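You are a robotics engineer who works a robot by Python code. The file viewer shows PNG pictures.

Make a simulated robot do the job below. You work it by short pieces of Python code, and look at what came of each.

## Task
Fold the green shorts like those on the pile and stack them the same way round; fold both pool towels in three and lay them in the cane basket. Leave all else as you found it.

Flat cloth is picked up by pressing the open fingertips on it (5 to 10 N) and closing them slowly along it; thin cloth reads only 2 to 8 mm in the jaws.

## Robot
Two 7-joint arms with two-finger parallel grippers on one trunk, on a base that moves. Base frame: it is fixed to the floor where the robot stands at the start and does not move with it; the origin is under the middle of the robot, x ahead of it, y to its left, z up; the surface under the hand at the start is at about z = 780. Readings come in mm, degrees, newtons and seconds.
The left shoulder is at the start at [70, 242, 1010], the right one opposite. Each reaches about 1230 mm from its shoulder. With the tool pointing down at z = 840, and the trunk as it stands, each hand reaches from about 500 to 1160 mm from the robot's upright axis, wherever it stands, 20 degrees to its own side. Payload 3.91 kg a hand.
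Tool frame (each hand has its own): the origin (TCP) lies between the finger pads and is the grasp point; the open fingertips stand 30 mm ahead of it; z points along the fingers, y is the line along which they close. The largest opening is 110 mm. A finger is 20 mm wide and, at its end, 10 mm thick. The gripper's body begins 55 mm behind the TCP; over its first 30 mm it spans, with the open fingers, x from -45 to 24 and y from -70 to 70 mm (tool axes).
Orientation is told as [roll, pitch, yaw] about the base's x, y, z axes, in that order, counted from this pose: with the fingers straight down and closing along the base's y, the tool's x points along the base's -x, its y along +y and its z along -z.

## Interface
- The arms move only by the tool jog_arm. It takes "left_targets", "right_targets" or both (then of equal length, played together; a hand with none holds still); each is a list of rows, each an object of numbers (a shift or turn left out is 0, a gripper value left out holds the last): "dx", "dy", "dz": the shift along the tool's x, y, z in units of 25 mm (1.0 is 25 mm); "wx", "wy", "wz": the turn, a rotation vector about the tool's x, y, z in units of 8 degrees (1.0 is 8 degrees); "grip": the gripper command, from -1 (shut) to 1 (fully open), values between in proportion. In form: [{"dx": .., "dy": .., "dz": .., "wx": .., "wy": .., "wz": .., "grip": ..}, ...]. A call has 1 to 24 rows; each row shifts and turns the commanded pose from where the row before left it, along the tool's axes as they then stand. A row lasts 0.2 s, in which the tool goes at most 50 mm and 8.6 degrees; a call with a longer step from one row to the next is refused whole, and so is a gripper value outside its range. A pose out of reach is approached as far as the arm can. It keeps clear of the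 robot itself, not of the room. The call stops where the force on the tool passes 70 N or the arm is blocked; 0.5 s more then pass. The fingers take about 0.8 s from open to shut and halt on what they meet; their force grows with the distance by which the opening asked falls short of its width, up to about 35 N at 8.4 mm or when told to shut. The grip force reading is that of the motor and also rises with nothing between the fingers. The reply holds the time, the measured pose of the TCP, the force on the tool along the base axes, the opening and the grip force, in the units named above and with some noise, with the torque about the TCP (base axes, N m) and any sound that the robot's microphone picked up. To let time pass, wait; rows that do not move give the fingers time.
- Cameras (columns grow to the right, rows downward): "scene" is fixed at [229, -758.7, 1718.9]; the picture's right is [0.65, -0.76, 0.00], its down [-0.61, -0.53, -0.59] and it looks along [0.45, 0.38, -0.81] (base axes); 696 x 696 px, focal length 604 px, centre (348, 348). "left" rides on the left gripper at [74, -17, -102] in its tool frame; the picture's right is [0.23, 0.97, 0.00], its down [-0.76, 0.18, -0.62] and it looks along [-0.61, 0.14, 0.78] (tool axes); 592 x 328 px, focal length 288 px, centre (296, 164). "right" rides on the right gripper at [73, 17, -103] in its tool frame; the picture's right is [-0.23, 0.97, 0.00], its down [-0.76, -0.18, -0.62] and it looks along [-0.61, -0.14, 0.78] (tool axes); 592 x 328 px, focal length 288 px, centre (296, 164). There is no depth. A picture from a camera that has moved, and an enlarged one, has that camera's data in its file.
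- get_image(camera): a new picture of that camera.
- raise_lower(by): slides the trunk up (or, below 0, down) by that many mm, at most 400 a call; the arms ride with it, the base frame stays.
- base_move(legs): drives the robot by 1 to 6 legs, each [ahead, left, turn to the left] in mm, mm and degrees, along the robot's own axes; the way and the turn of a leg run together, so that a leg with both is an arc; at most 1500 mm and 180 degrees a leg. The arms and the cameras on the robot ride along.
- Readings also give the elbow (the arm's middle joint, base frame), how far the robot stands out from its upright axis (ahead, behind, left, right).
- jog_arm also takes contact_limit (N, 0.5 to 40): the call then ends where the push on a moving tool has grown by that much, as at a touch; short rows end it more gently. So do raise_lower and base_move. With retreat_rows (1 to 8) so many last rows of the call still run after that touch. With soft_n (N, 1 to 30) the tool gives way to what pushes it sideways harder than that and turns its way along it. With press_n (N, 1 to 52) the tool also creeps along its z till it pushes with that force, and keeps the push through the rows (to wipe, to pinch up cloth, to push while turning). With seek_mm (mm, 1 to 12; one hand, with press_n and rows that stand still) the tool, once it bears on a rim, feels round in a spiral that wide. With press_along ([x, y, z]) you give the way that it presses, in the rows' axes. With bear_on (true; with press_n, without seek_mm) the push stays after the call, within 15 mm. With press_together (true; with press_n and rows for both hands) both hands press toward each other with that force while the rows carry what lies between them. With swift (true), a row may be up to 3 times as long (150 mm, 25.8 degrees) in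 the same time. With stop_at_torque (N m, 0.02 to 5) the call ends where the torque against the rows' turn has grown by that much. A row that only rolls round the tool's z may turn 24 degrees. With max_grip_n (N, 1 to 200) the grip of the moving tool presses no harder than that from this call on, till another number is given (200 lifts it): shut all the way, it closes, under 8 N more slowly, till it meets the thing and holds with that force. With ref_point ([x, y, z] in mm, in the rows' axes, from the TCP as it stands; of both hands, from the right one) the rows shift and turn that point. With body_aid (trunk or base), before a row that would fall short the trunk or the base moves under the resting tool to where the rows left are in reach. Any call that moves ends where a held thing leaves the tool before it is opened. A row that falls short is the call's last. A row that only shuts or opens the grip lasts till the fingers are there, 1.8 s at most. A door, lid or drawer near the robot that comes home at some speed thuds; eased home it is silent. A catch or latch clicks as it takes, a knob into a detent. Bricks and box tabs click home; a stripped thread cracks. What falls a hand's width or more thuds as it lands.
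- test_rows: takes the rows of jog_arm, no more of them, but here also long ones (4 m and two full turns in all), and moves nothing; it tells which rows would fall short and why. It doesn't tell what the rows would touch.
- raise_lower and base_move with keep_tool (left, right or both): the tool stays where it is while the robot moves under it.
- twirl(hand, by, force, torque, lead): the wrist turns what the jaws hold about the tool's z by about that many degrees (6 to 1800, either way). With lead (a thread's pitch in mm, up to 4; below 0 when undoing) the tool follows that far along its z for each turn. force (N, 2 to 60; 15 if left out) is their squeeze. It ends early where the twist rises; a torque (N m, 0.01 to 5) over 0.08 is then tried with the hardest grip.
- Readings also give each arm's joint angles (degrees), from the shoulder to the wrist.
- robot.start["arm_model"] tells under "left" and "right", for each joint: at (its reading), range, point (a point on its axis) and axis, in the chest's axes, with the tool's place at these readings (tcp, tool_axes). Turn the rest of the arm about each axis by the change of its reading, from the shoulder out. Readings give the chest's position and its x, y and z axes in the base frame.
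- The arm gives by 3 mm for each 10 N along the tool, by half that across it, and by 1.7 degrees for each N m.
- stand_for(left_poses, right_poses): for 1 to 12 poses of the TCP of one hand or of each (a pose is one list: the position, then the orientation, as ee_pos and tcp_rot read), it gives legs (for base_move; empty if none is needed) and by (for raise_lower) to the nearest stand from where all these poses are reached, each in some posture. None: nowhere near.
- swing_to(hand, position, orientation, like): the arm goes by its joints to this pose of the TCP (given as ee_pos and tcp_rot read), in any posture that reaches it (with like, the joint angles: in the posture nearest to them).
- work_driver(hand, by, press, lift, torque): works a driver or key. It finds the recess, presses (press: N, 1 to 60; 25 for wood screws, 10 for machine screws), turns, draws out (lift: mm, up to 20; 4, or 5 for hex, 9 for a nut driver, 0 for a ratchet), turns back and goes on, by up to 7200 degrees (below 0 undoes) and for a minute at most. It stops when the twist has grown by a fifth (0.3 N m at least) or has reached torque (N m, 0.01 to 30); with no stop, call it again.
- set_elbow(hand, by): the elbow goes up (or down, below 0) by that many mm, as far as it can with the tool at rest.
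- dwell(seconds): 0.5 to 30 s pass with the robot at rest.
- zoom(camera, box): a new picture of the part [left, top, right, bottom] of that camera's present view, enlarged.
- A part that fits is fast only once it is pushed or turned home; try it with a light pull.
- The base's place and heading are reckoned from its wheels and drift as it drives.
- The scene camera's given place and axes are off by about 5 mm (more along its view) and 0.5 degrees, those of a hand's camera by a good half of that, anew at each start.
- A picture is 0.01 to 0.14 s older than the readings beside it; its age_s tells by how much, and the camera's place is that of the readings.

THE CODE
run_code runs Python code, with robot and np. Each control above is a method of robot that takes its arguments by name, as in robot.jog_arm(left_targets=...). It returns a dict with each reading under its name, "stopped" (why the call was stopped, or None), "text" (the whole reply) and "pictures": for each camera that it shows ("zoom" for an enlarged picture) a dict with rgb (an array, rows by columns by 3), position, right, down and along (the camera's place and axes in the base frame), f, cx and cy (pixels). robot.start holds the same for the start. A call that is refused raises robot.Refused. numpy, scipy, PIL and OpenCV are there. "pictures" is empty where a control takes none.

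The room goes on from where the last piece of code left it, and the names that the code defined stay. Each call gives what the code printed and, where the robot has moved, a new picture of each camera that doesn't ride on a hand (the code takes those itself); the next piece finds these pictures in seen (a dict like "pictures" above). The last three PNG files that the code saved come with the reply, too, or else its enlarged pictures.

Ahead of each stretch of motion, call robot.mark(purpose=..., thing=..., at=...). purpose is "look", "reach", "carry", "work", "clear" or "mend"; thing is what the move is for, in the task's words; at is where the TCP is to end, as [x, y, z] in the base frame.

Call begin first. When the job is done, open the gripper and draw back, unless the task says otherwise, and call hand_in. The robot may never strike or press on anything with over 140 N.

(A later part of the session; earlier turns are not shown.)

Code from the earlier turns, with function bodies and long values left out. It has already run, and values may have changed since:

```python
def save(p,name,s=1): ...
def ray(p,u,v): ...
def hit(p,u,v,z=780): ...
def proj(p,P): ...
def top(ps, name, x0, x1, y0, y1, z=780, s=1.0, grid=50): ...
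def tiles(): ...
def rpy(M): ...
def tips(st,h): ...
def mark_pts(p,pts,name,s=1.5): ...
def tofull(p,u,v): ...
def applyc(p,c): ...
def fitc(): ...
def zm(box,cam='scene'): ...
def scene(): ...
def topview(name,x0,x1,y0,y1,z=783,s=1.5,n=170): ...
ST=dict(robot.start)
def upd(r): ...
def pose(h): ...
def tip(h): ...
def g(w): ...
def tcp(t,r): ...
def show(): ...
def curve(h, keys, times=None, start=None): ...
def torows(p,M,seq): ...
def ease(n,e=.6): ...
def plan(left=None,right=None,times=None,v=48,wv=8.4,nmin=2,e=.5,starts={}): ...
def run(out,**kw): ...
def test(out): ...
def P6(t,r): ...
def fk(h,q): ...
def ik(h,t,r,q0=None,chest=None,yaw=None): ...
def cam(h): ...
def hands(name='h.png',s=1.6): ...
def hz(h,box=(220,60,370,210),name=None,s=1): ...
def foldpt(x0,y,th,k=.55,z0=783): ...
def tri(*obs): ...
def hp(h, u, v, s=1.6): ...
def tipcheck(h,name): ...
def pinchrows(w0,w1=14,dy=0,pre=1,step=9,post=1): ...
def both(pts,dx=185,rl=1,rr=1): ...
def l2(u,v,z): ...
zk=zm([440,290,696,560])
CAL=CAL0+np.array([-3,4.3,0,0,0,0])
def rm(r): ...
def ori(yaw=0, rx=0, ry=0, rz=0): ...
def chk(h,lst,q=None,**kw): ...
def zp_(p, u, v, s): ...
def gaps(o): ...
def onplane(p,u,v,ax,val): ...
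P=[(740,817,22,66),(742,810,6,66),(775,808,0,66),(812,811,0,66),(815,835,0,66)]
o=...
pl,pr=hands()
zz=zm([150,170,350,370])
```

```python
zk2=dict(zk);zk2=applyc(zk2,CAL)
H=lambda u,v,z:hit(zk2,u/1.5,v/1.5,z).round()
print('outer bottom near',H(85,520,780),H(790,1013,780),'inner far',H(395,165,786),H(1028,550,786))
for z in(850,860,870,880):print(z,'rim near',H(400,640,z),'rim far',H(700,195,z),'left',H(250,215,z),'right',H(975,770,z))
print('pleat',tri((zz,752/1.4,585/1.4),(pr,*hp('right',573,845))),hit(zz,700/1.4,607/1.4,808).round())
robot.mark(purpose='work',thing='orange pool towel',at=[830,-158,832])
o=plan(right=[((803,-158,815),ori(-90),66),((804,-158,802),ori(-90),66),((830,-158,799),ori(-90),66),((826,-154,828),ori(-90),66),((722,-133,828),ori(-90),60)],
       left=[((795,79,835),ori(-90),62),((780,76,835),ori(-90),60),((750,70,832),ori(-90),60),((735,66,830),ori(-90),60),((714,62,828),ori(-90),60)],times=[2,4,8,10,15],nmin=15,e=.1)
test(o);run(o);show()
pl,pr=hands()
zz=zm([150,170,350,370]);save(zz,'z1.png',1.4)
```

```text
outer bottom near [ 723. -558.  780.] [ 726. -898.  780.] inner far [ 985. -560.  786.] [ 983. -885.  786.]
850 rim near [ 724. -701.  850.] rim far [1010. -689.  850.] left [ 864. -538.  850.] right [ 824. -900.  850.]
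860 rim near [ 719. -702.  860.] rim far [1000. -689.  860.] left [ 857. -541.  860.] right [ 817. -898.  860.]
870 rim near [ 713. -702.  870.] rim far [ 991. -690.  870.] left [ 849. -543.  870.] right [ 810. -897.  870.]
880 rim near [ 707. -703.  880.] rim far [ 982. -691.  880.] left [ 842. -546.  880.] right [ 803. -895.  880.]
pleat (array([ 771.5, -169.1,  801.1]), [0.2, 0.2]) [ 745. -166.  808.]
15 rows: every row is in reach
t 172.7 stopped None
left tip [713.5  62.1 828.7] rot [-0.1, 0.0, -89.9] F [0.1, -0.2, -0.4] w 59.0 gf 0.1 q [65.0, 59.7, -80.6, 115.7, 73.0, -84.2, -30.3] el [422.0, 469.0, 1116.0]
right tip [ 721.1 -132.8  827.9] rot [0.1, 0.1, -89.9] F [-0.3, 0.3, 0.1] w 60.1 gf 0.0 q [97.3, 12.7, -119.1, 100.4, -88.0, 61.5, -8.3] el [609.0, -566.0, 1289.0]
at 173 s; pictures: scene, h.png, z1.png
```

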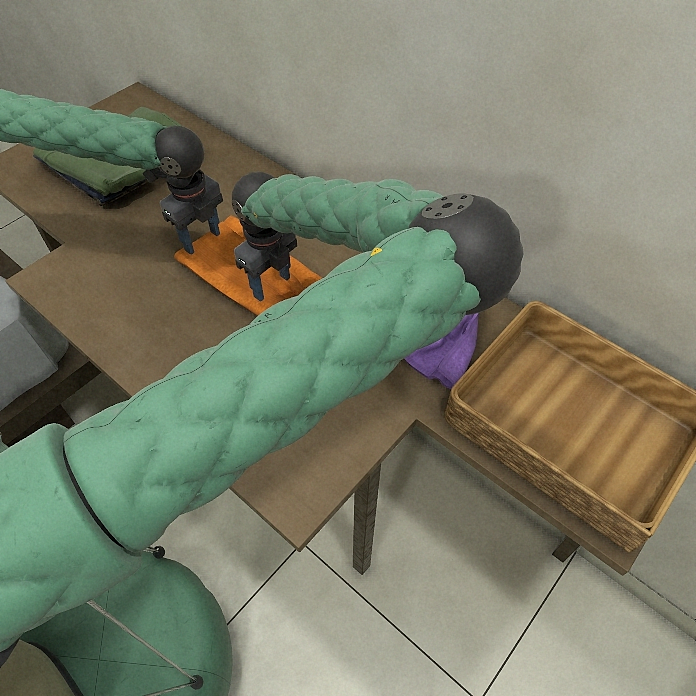

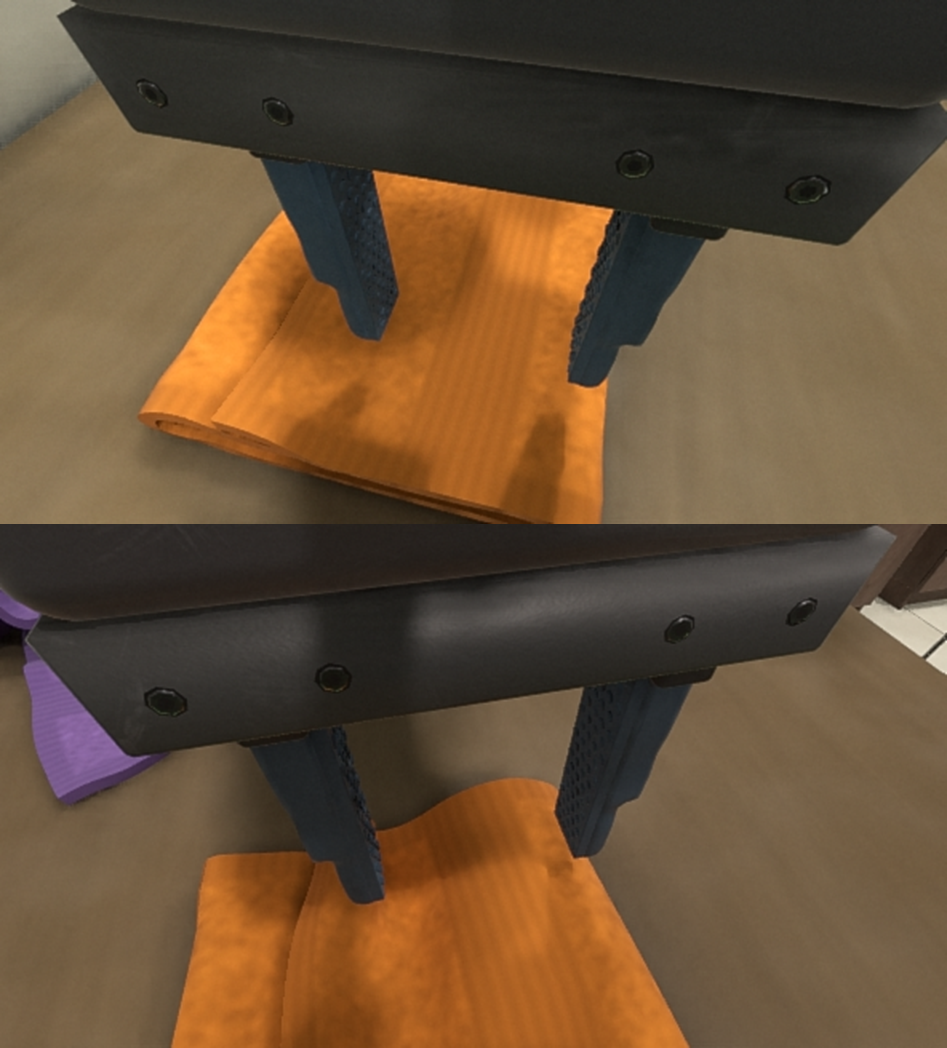

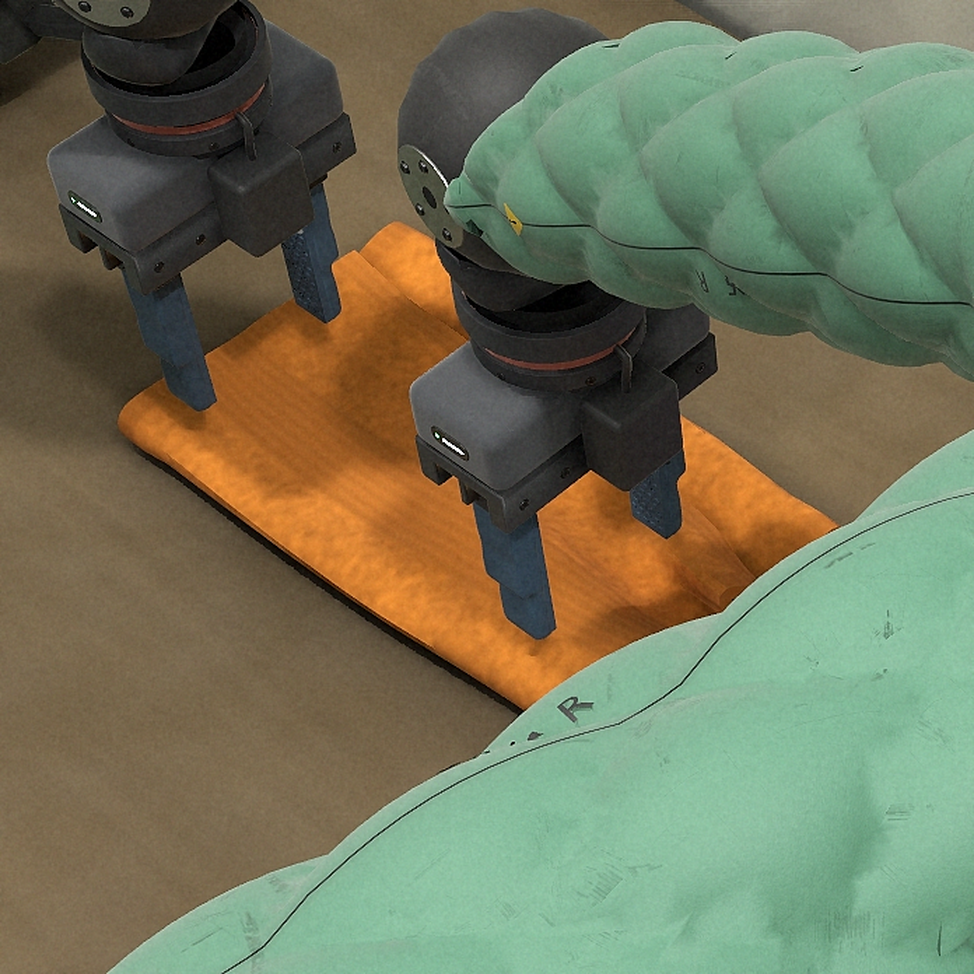

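```python
save(zm([275,265,325,315]),'z1.png',1.2)
pz=hz('right',(300,0,500,170),s=2)
top([pr],'tr.png',640,880,-220,-60,z=798,s=3.5,grid=20)
```

```text
at 173 s; pictures: z1.png, hz_right.png, tr.png
```

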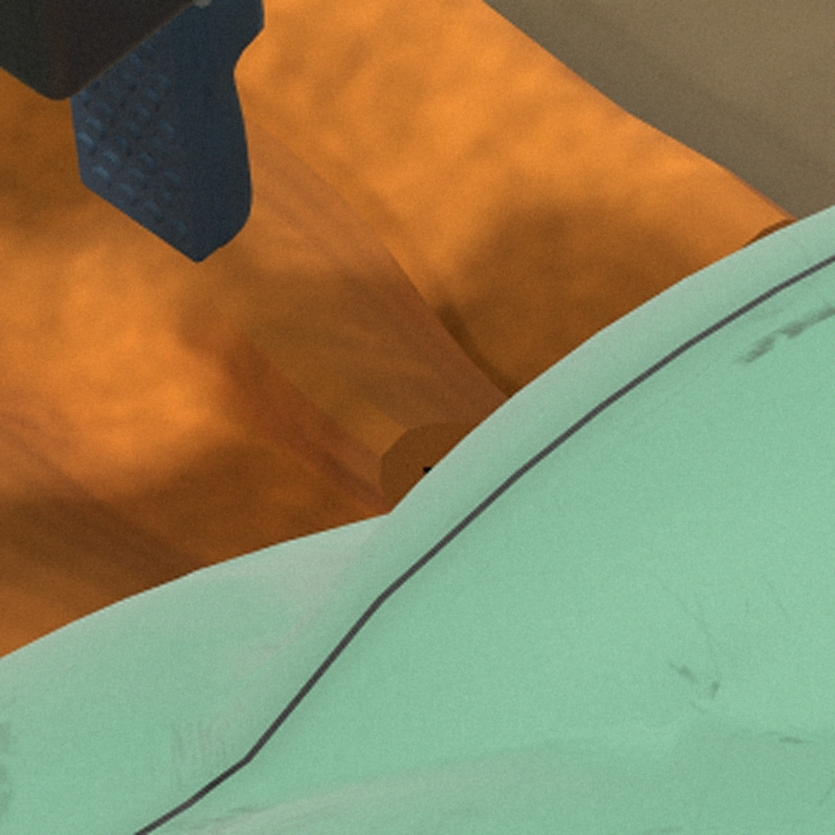

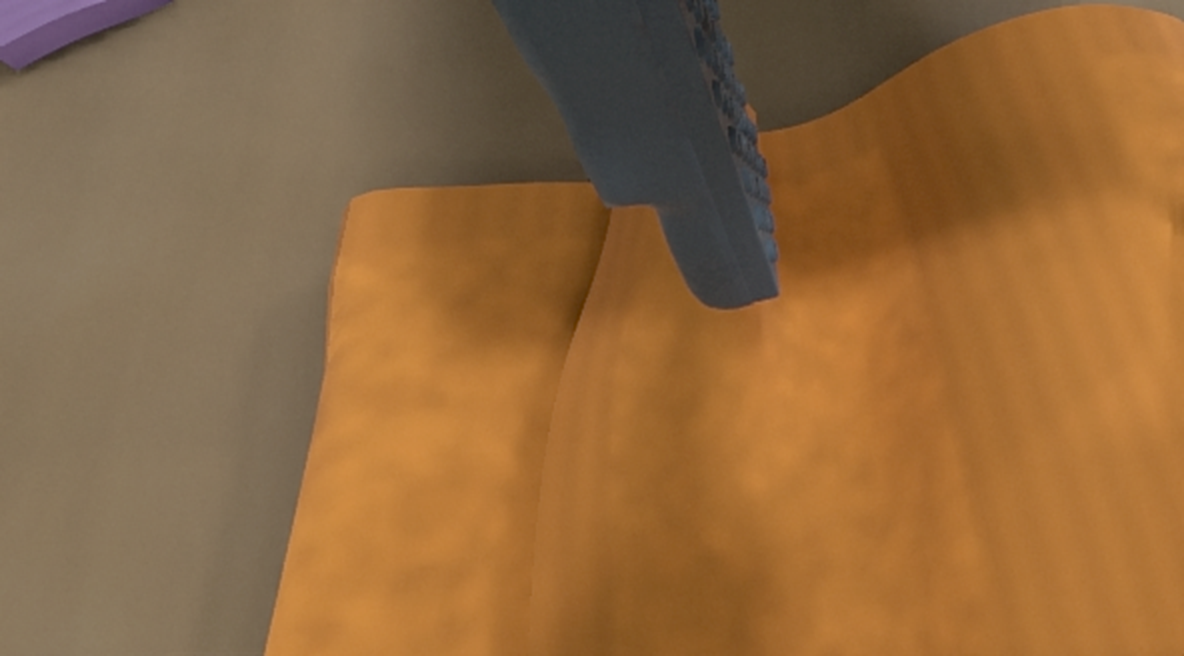

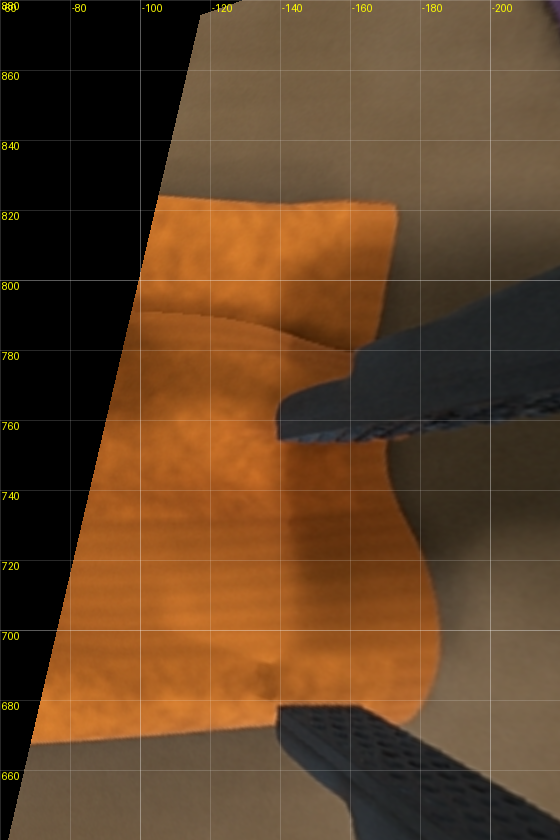

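```python
robot.mark(purpose='reach',thing='orange pool towel',at=[746,-133,820])
o=plan(left=[((713,62,804),ori(-90),60)],right=[((722,-133,804),ori(-90),60)],nmin=2,v=20)
for h in o:o[h]+=[{}]*6+pinchrows(60,24,dy=22,pre=1,step=7.5,post=2)
run(o,press_n=8);show()
pl,pr=hands()
zz=zm([150,170,350,370]);save(zz,'z1.png',1.4)
```

```text
t 176.4 stopped None
left tip [735.8  61.1 790.1] rot [0.3, -0.4, -90.5] F [0.8, -1.9, 7.5] w 11.2 gf 35.4 q [62.7, 57.6, -80.9, 111.1, 70.9, -81.5, -33.0] el [430.0, 456.0, 1097.0]
right tip [ 744.9 -131.9  790.5] rot [0.0, 0.3, -89.8] F [-1.0, 2.2, 8.1] w 13.7 gf 34.5 q [94.0, 11.6, -119.6, 95.3, -88.9, 60.6, -11.4] el [613.0, -556.0, 1258.0]
at 177 s; pictures: scene, h.png, z1.png
```

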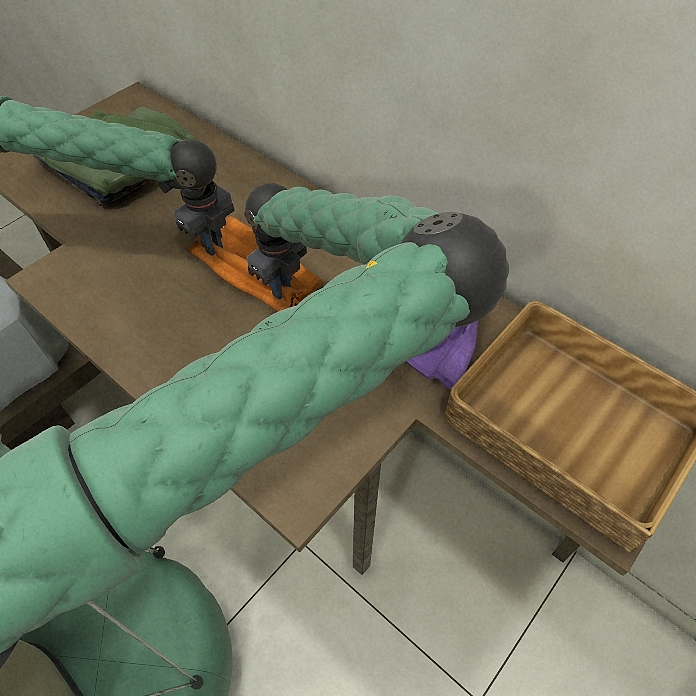

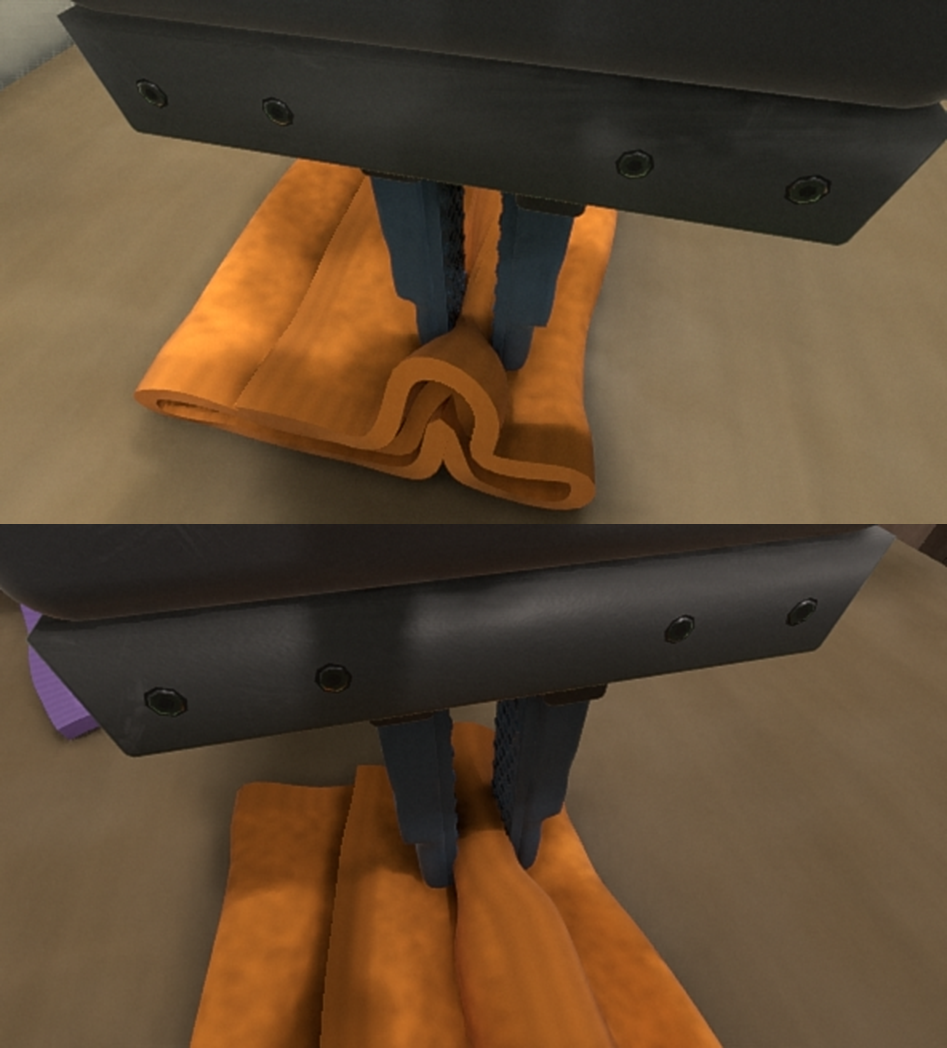

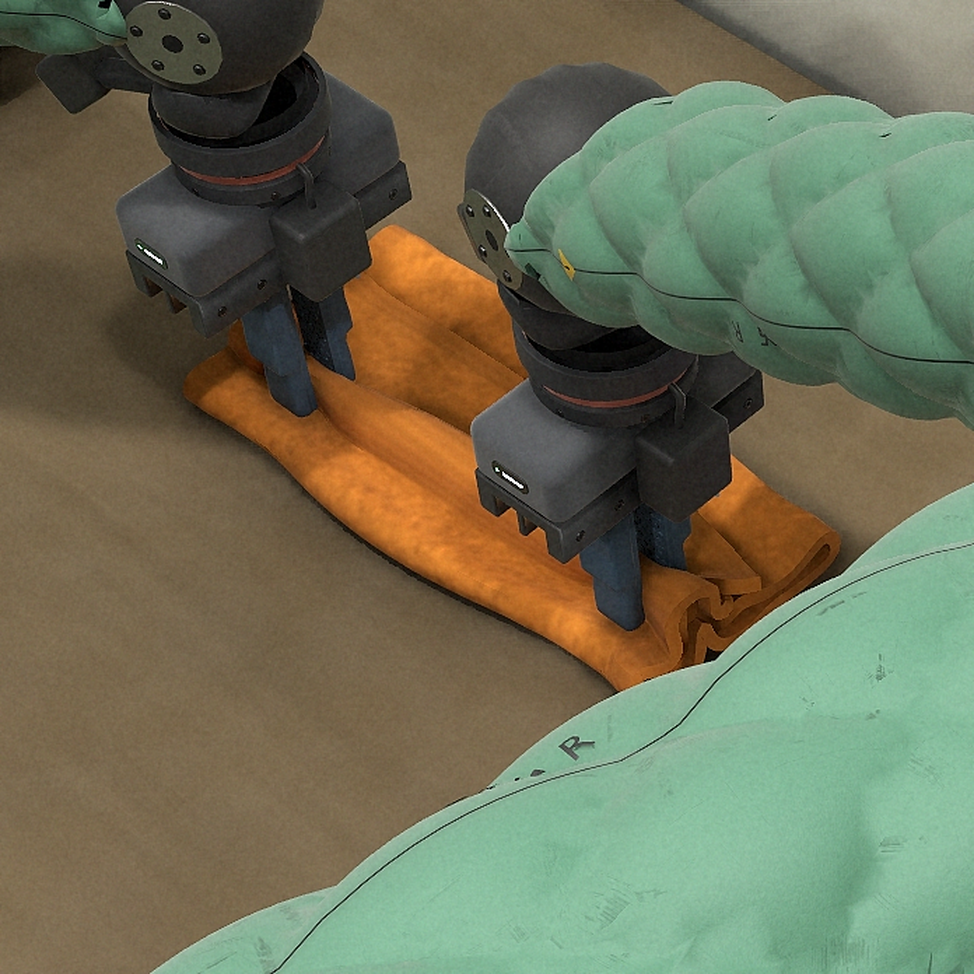

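```python
robot.mark(purpose='carry',thing='orange pool towel',at=[900,-817,960])
P=[(750,-140,860),(775,-230,975),(840,-520,1000),(890,-770,990),(900,-817,935)]
o=plan(left=[((x-2,y+191,z),ori(-90)) for x,y,z in P],right=[((x+2,y,z),ori(-90)) for x,y,z in P],v=50,e=.45)
gaps(o);test(o)
```

```text
[193. 192. 191. 191. 191. 192. 192. 192. 192. 192. 192. 192. 192. 192.
 191. 191. 191. 191. 191. 191. 191. 191. 191.]
23 rows: left hand would fall short: row 23 (row 23: joint 2 at its end (1 is at the shoulder); short by 8.0 mm and 0.0 degrees; no clear posture reaches the last pose from here; it does with the base 71.0 mm ahead and -71.0 to the left; with body_aid the robot looks for a place from which the rows are in reach)
at 177 s; pictures: scene
```

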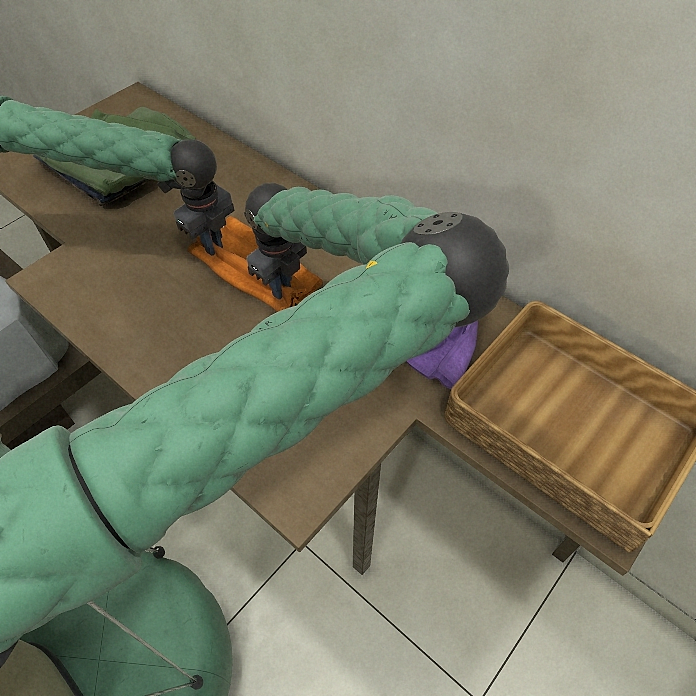

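```python
robot.mark(purpose='carry',thing='orange pool towel',at=[780,-190,1010])
P=[(750,-136,860),(780,-190,980)]
o=plan(left=[((x-2,y+191,z),ori(-90)) for x,y,z in P],right=[((x+2,y,z),ori(-90)) for x,y,z in P],v=36,e=.7)
run(o);show()
pl,pr=hands()
zz=zm([150,100,400,350]);save(zz,'z1.png',1.4)
```

```text
t 179.1 stopped None
left tip [778.3   1.4 976. ] rot [0.1, 0.2, -89.6] F [0.0, -0.6, -1.0] w 10.8 gf 33.5 q [75.2, 51.6, -74.9, 110.8, 81.9, -96.3, -28.4] el [494.0, 417.0, 1154.0]
right tip [ 781.7 -191.2  977.1] rot [-0.2, -0.5, -90.1] F [0.1, 0.6, -0.2] w 13.3 gf 32.6 q [105.3, 19.6, -112.8, 99.0, -78.3, 71.1, -19.0] el [578.0, -626.0, 1362.0]
at 181 s; pictures: scene, h.png, z1.png
```

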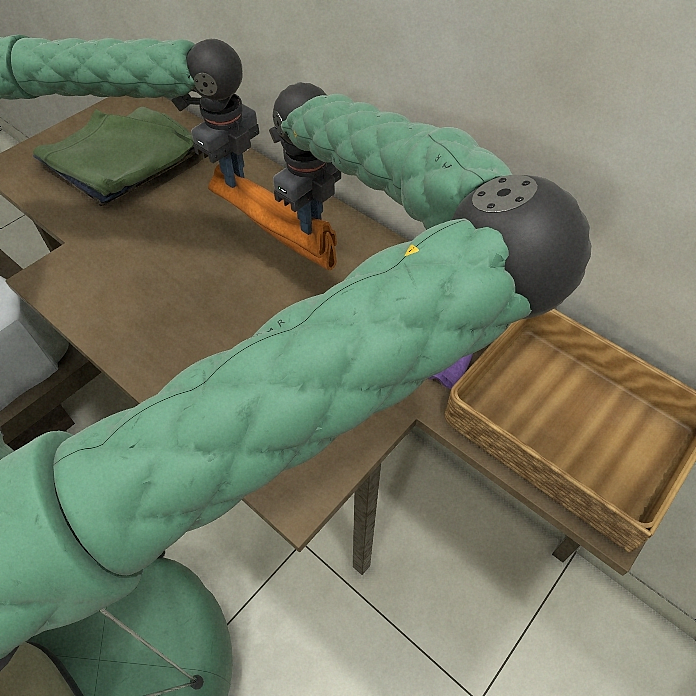

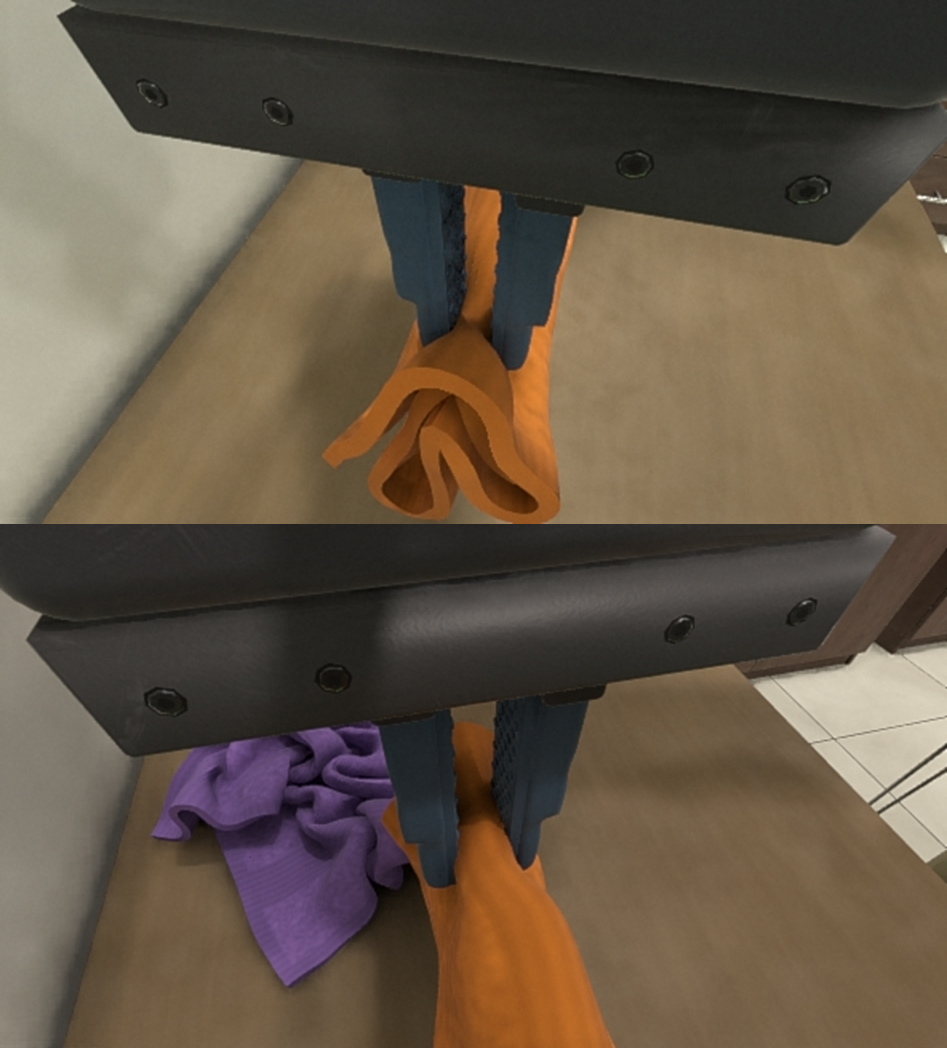

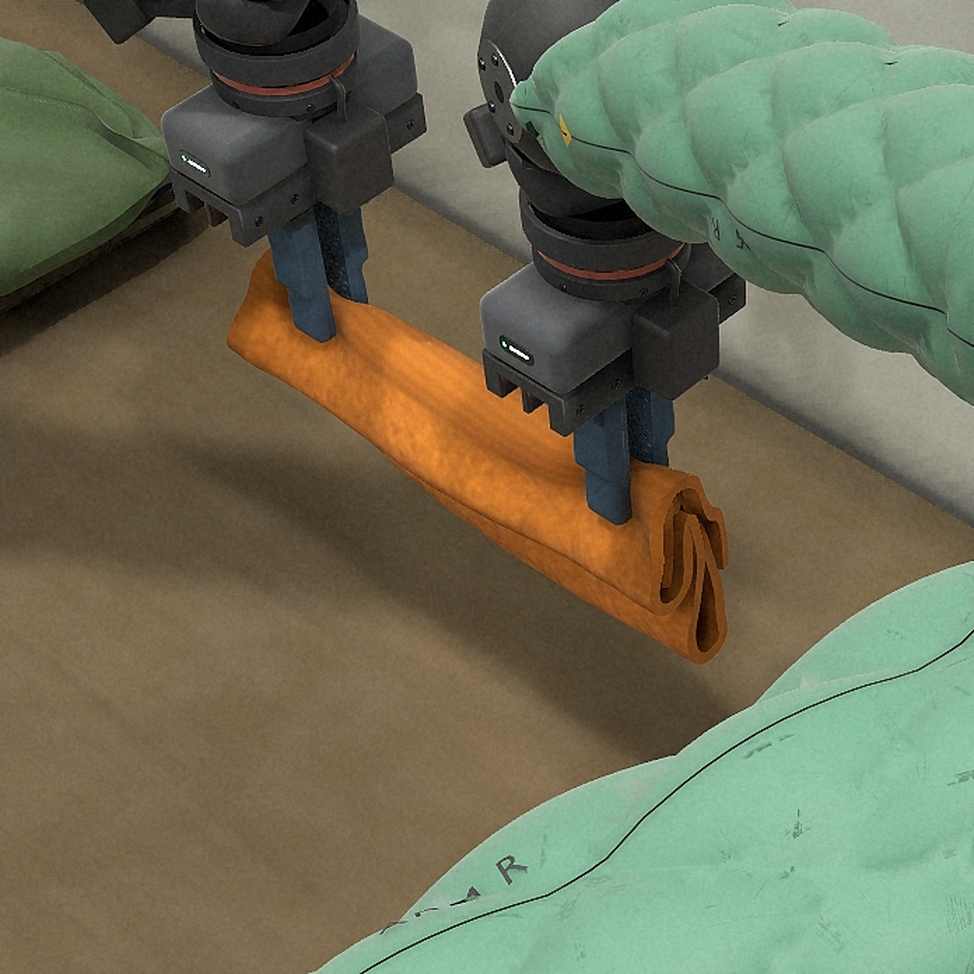

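```python
robot.mark(purpose='carry',thing='orange pool towel',at=[900,-817,930])
upd(robot.base_move(legs=[[20,-130,-5]]));show();print(ST['robot x, y, heading'])
P=[(860,-650,990),(898,-800,975),(902,-817,905)]
o=plan(left=[((x-1,y+192,z),ori(-90)) for x,y,z in P],right=[((x+1,y,z),ori(-90)) for x,y,z in P],v=42,e=.7)
gaps(o);test(o)
ptc,Ttc=tipcheck('left','z1.png')
```

```text
t 182.7 stopped None
left tip [ 797.7 -197.2  975.9] rot [0.0, 0.5, -94.7] F [0.0, 0.3, -0.8] w 10.8 gf 32.8 q [75.2, 51.5, -74.9, 110.7, 81.8, -96.5, -28.5] el [551.0, 241.0, 1154.0]
right tip [ 784.6 -388.5  976.9] rot [-0.2, -0.4, -95.0] F [0.0, 0.3, -0.4] w 13.3 gf 32.3 q [105.3, 19.5, -112.8, 98.9, -78.4, 71.1, -18.9] el [545.0, -804.0, 1362.0]
[32.0, -333.7, -8.6]
[192. 191. 191. 191. 190. 190. 190. 190. 190. 190. 190. 190. 190. 191.
 192. 192. 192. 192. 192. 192.]
20 rows: every row is in reach
at 183 s; pictures: scene, z1.png
```

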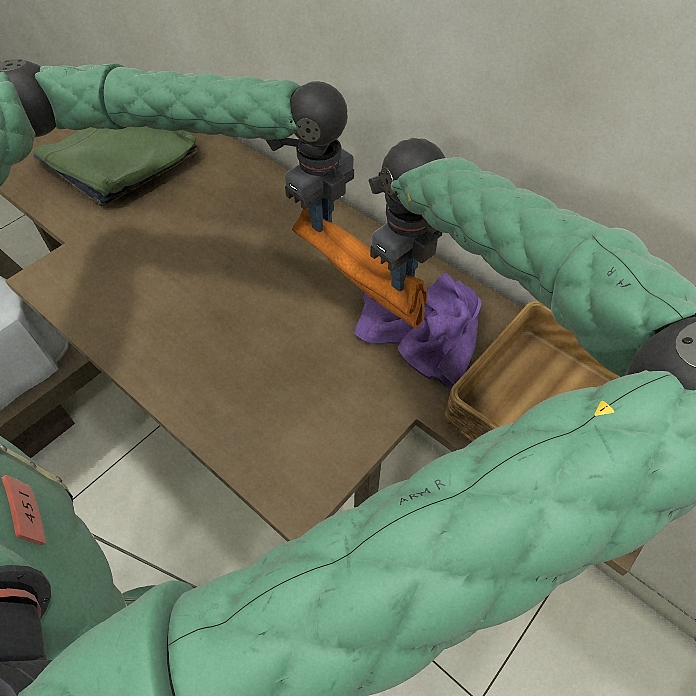

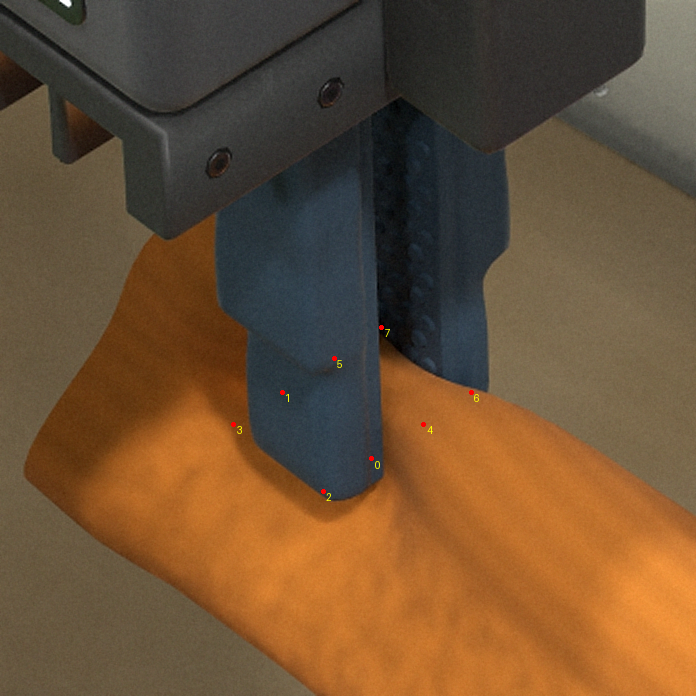

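```python
CAL=CAL+np.array([0,3.5,0,0,0,0])
P=[(860,-650,990),(900,-797,975),(908,-814,895)]
o=plan(left=[((x-1,y+192,z),ori(-90)) for x,y,z in P],right=[((x+1,y,z),ori(-90)) for x,y,z in P],v=42,e=.7)
run(o);show()
pl,pr=hands()
```

```text
t 188.4 stopped None
left tip [ 907.6 -620.6  895. ] rot [0.2, -0.3, -90.1] F [0.1, -0.7, -0.7] w 10.8 gf 33.1 q [77.1, 5.2, -80.9, 64.7, 74.5, -90.6, -23.2] el [665.0, -169.0, 1124.0]
right tip [ 909.4 -813.9  895.3] rot [0.0, 0.0, -90.1] F [0.0, 0.7, 0.2] w 13.3 gf 32.6 q [97.5, 40.3, -115.5, 75.7, -79.5, 71.2, -66.0] el [446.0, -966.0, 1279.1]
at 189 s; pictures: scene, h.png
```

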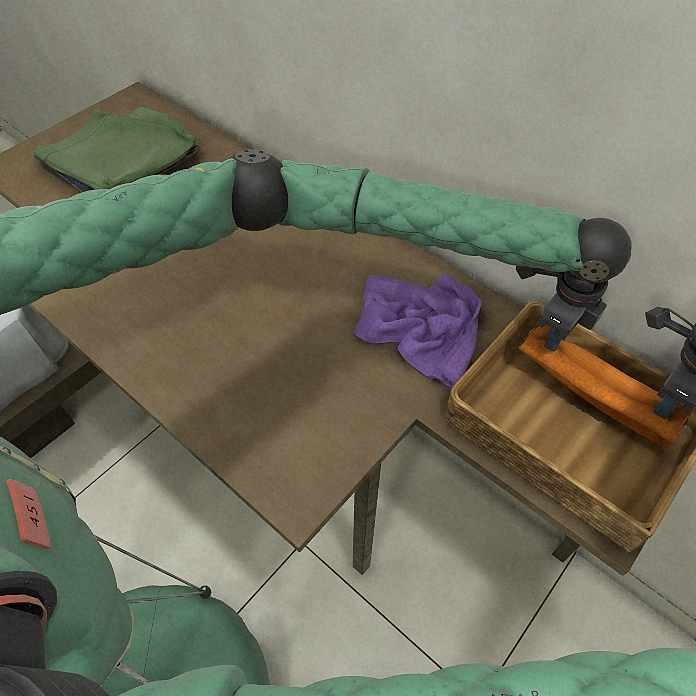

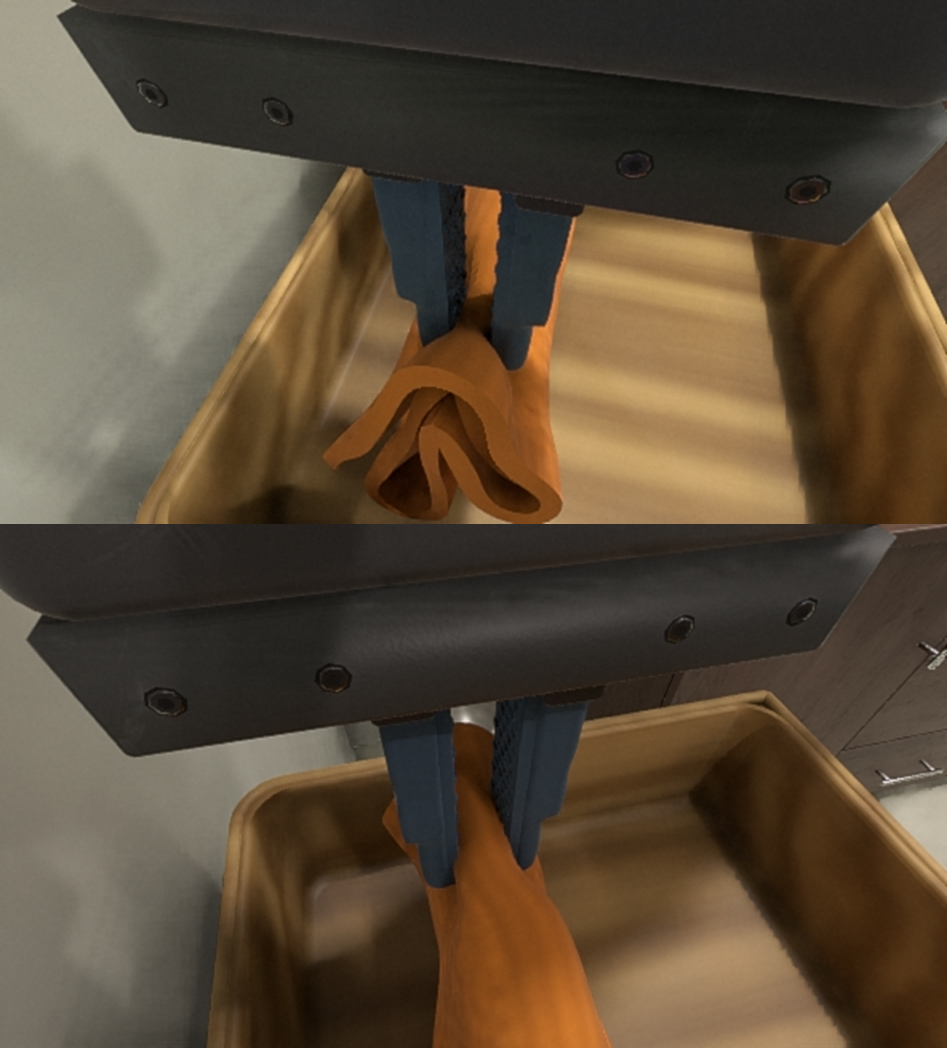

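```python
zk2=applyc(zk,CAL)
print('far right floor corner',tri((zk2,1028/1.5,550/1.5),(pr,*hp('right',311,888))))
print('near right rim corner',tri((zk2,872/1.5,945/1.5),(pr,*hp('right',769,692))))
zz=zm([480,290,696,500]);save(zz,'z1.png',1.4)
zpur2=zm([345,255,495,405])
```

```text
far right floor corner (array([ 992.9, -884. ,  774.2]), [0.5, 0.5])
near right rim corner (array([ 724.5, -894.4,  863.4]), [0.9, 0.9])
at 189 s; pictures: z1.png
```

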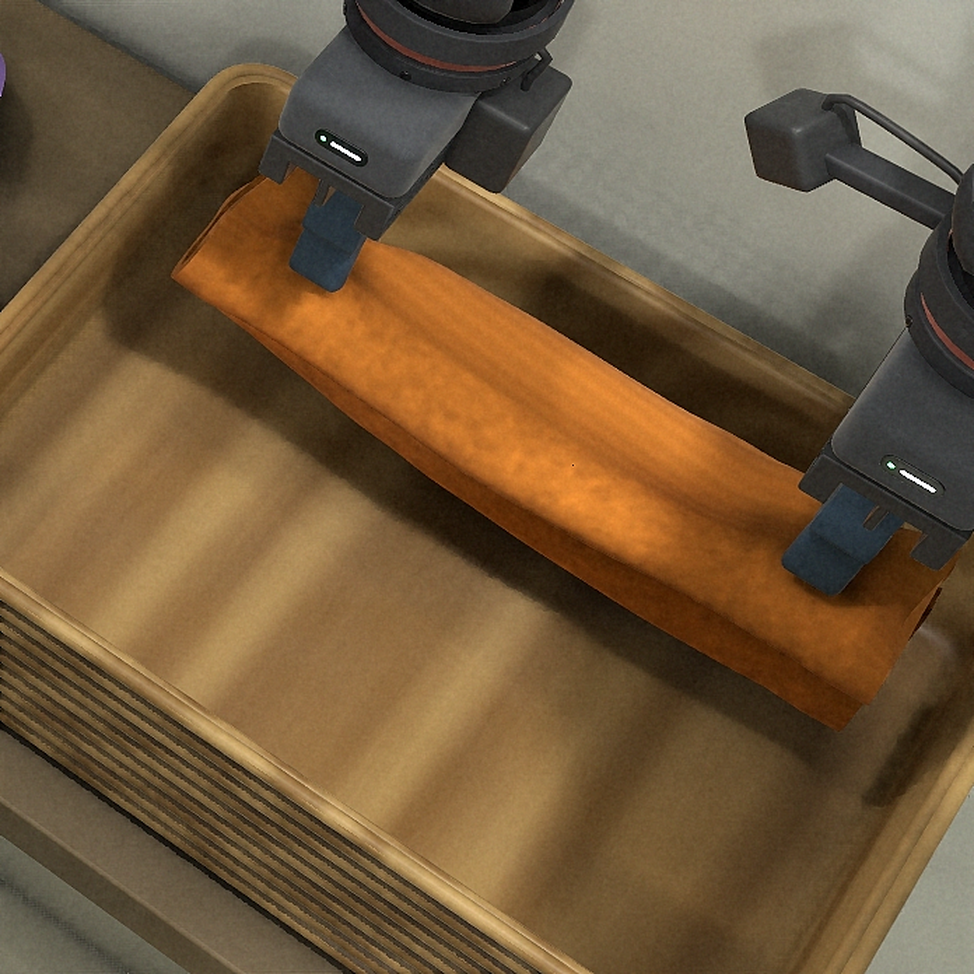

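```python
robot.mark(purpose='carry',thing='orange pool towel',at=[852,-814,838])
P=[(910,868),(882,852),(846,838),(848,822),(853,808)]
o=plan(left=[((x-1,-622,z),ori(-90)) for x,z in P],right=[((x+1,-814,z),ori(-90)) for x,z in P],v=20,e=.4)
test(o);run(o);show()
pl,pr=hands()
zz=zm([480,290,696,500]);save(zz,'z1.png',1.4)
```

```text
10 rows: every row is in reach
t 191.3 stopped None
left tip [ 851.4 -622.5  808.8] rot [-0.3, 0.1, -89.8] F [-0.6, -0.8, 1.3] w 10.8 gf 33.0 q [71.4, 6.3, -84.0, 69.8, 71.1, -86.9, -18.2] el [651.1, -156.0, 1076.0]
right tip [ 853.6 -813.7  809.1] rot [0.1, 0.1, -89.8] F [-0.4, 0.5, 3.4] w 13.3 gf 32.5 q [93.1, 43.6, -118.0, 82.0, -84.3, 64.2, -62.1] el [425.0, -988.0, 1250.0]
at 191 s; pictures: scene, h.png, z1.png
```

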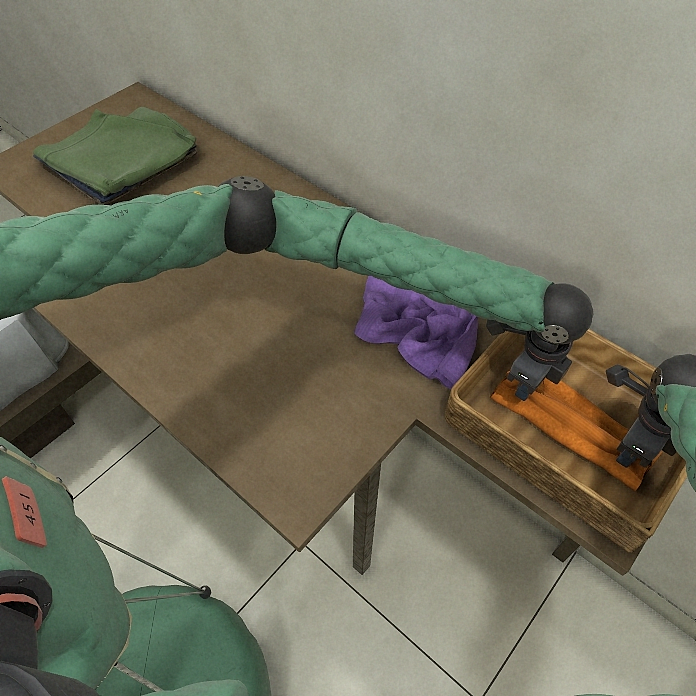

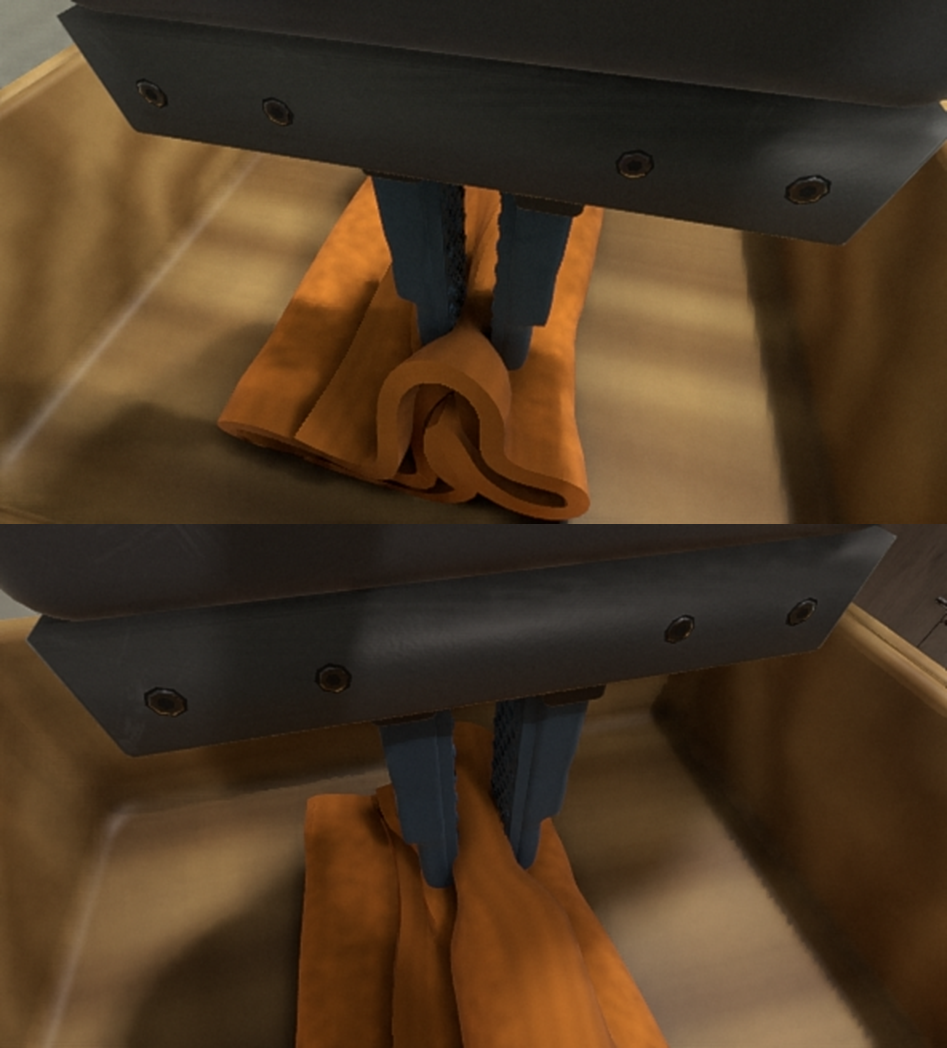

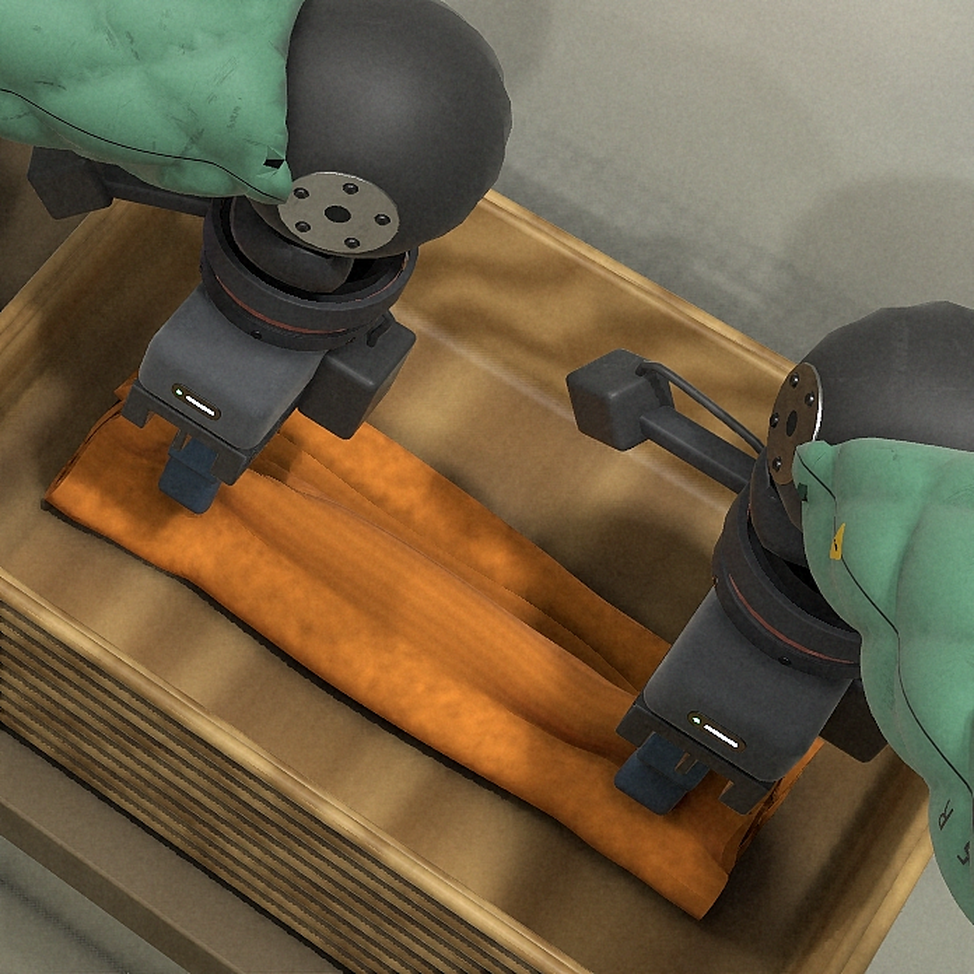

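```python
robot.mark(purpose='work',thing='orange pool towel',at=[803,-814,828])
rows=[{}]*2+[{'grip':g(w),'dy':-50/25/7} for w in np.linspace(20,62,7)]+[{}]
run({'left':rows,'right':rows},press_n=4);show()
robot.mark(purpose='clear',thing='orange pool towel',at=[805,-814,940])
o=plan(left=[((804,-620,905),ori(-90))],right=[((806,-814,905),ori(-90))],v=40)
run(o);show()
pl,pr=hands()
zz=zm([450,290,696,536]);save(zz,'z1.png',1.4)
```

```text
t 193.5 stopped None
left tip [ 801.3 -622.3  801.7] rot [0.1, 0.5, -89.8] F [-0.1, -0.2, -0.3] w 61.9 gf 0.1 q [69.8, 7.9, -84.5, 77.4, 69.2, -88.1, -12.3] el [648.0, -140.0, 1061.0]
right tip [ 804.1 -814.3  804. ] rot [-0.2, 0.1, -89.8] F [0.0, 0.1, 0.4] w 62.3 gf 0.1 q [93.8, 47.9, -118.9, 89.6, -87.4, 63.7, -58.3] el [393.0, -1014.0, 1253.0]
t 194.8 stopped None
left tip [ 805.2 -620.1  905. ] rot [-0.3, 0.2, -89.8] F [0.0, 0.0, -0.7] w 61.9 gf 0.0 q [74.8, 8.9, -80.8, 80.9, 73.9, -94.0, -11.0] el [663.0, -133.0, 1109.0]
right tip [ 805.4 -814.6  904.2] rot [0.1, -0.2, -89.8] F [0.3, -0.1, 0.3] w 62.3 gf 0.1 q [100.5, 50.2, -117.1, 93.2, -84.9, 70.4, -58.1] el [372.0, -1026.0, 1296.0]
at 195 s; pictures: scene, h.png, z1.png
```

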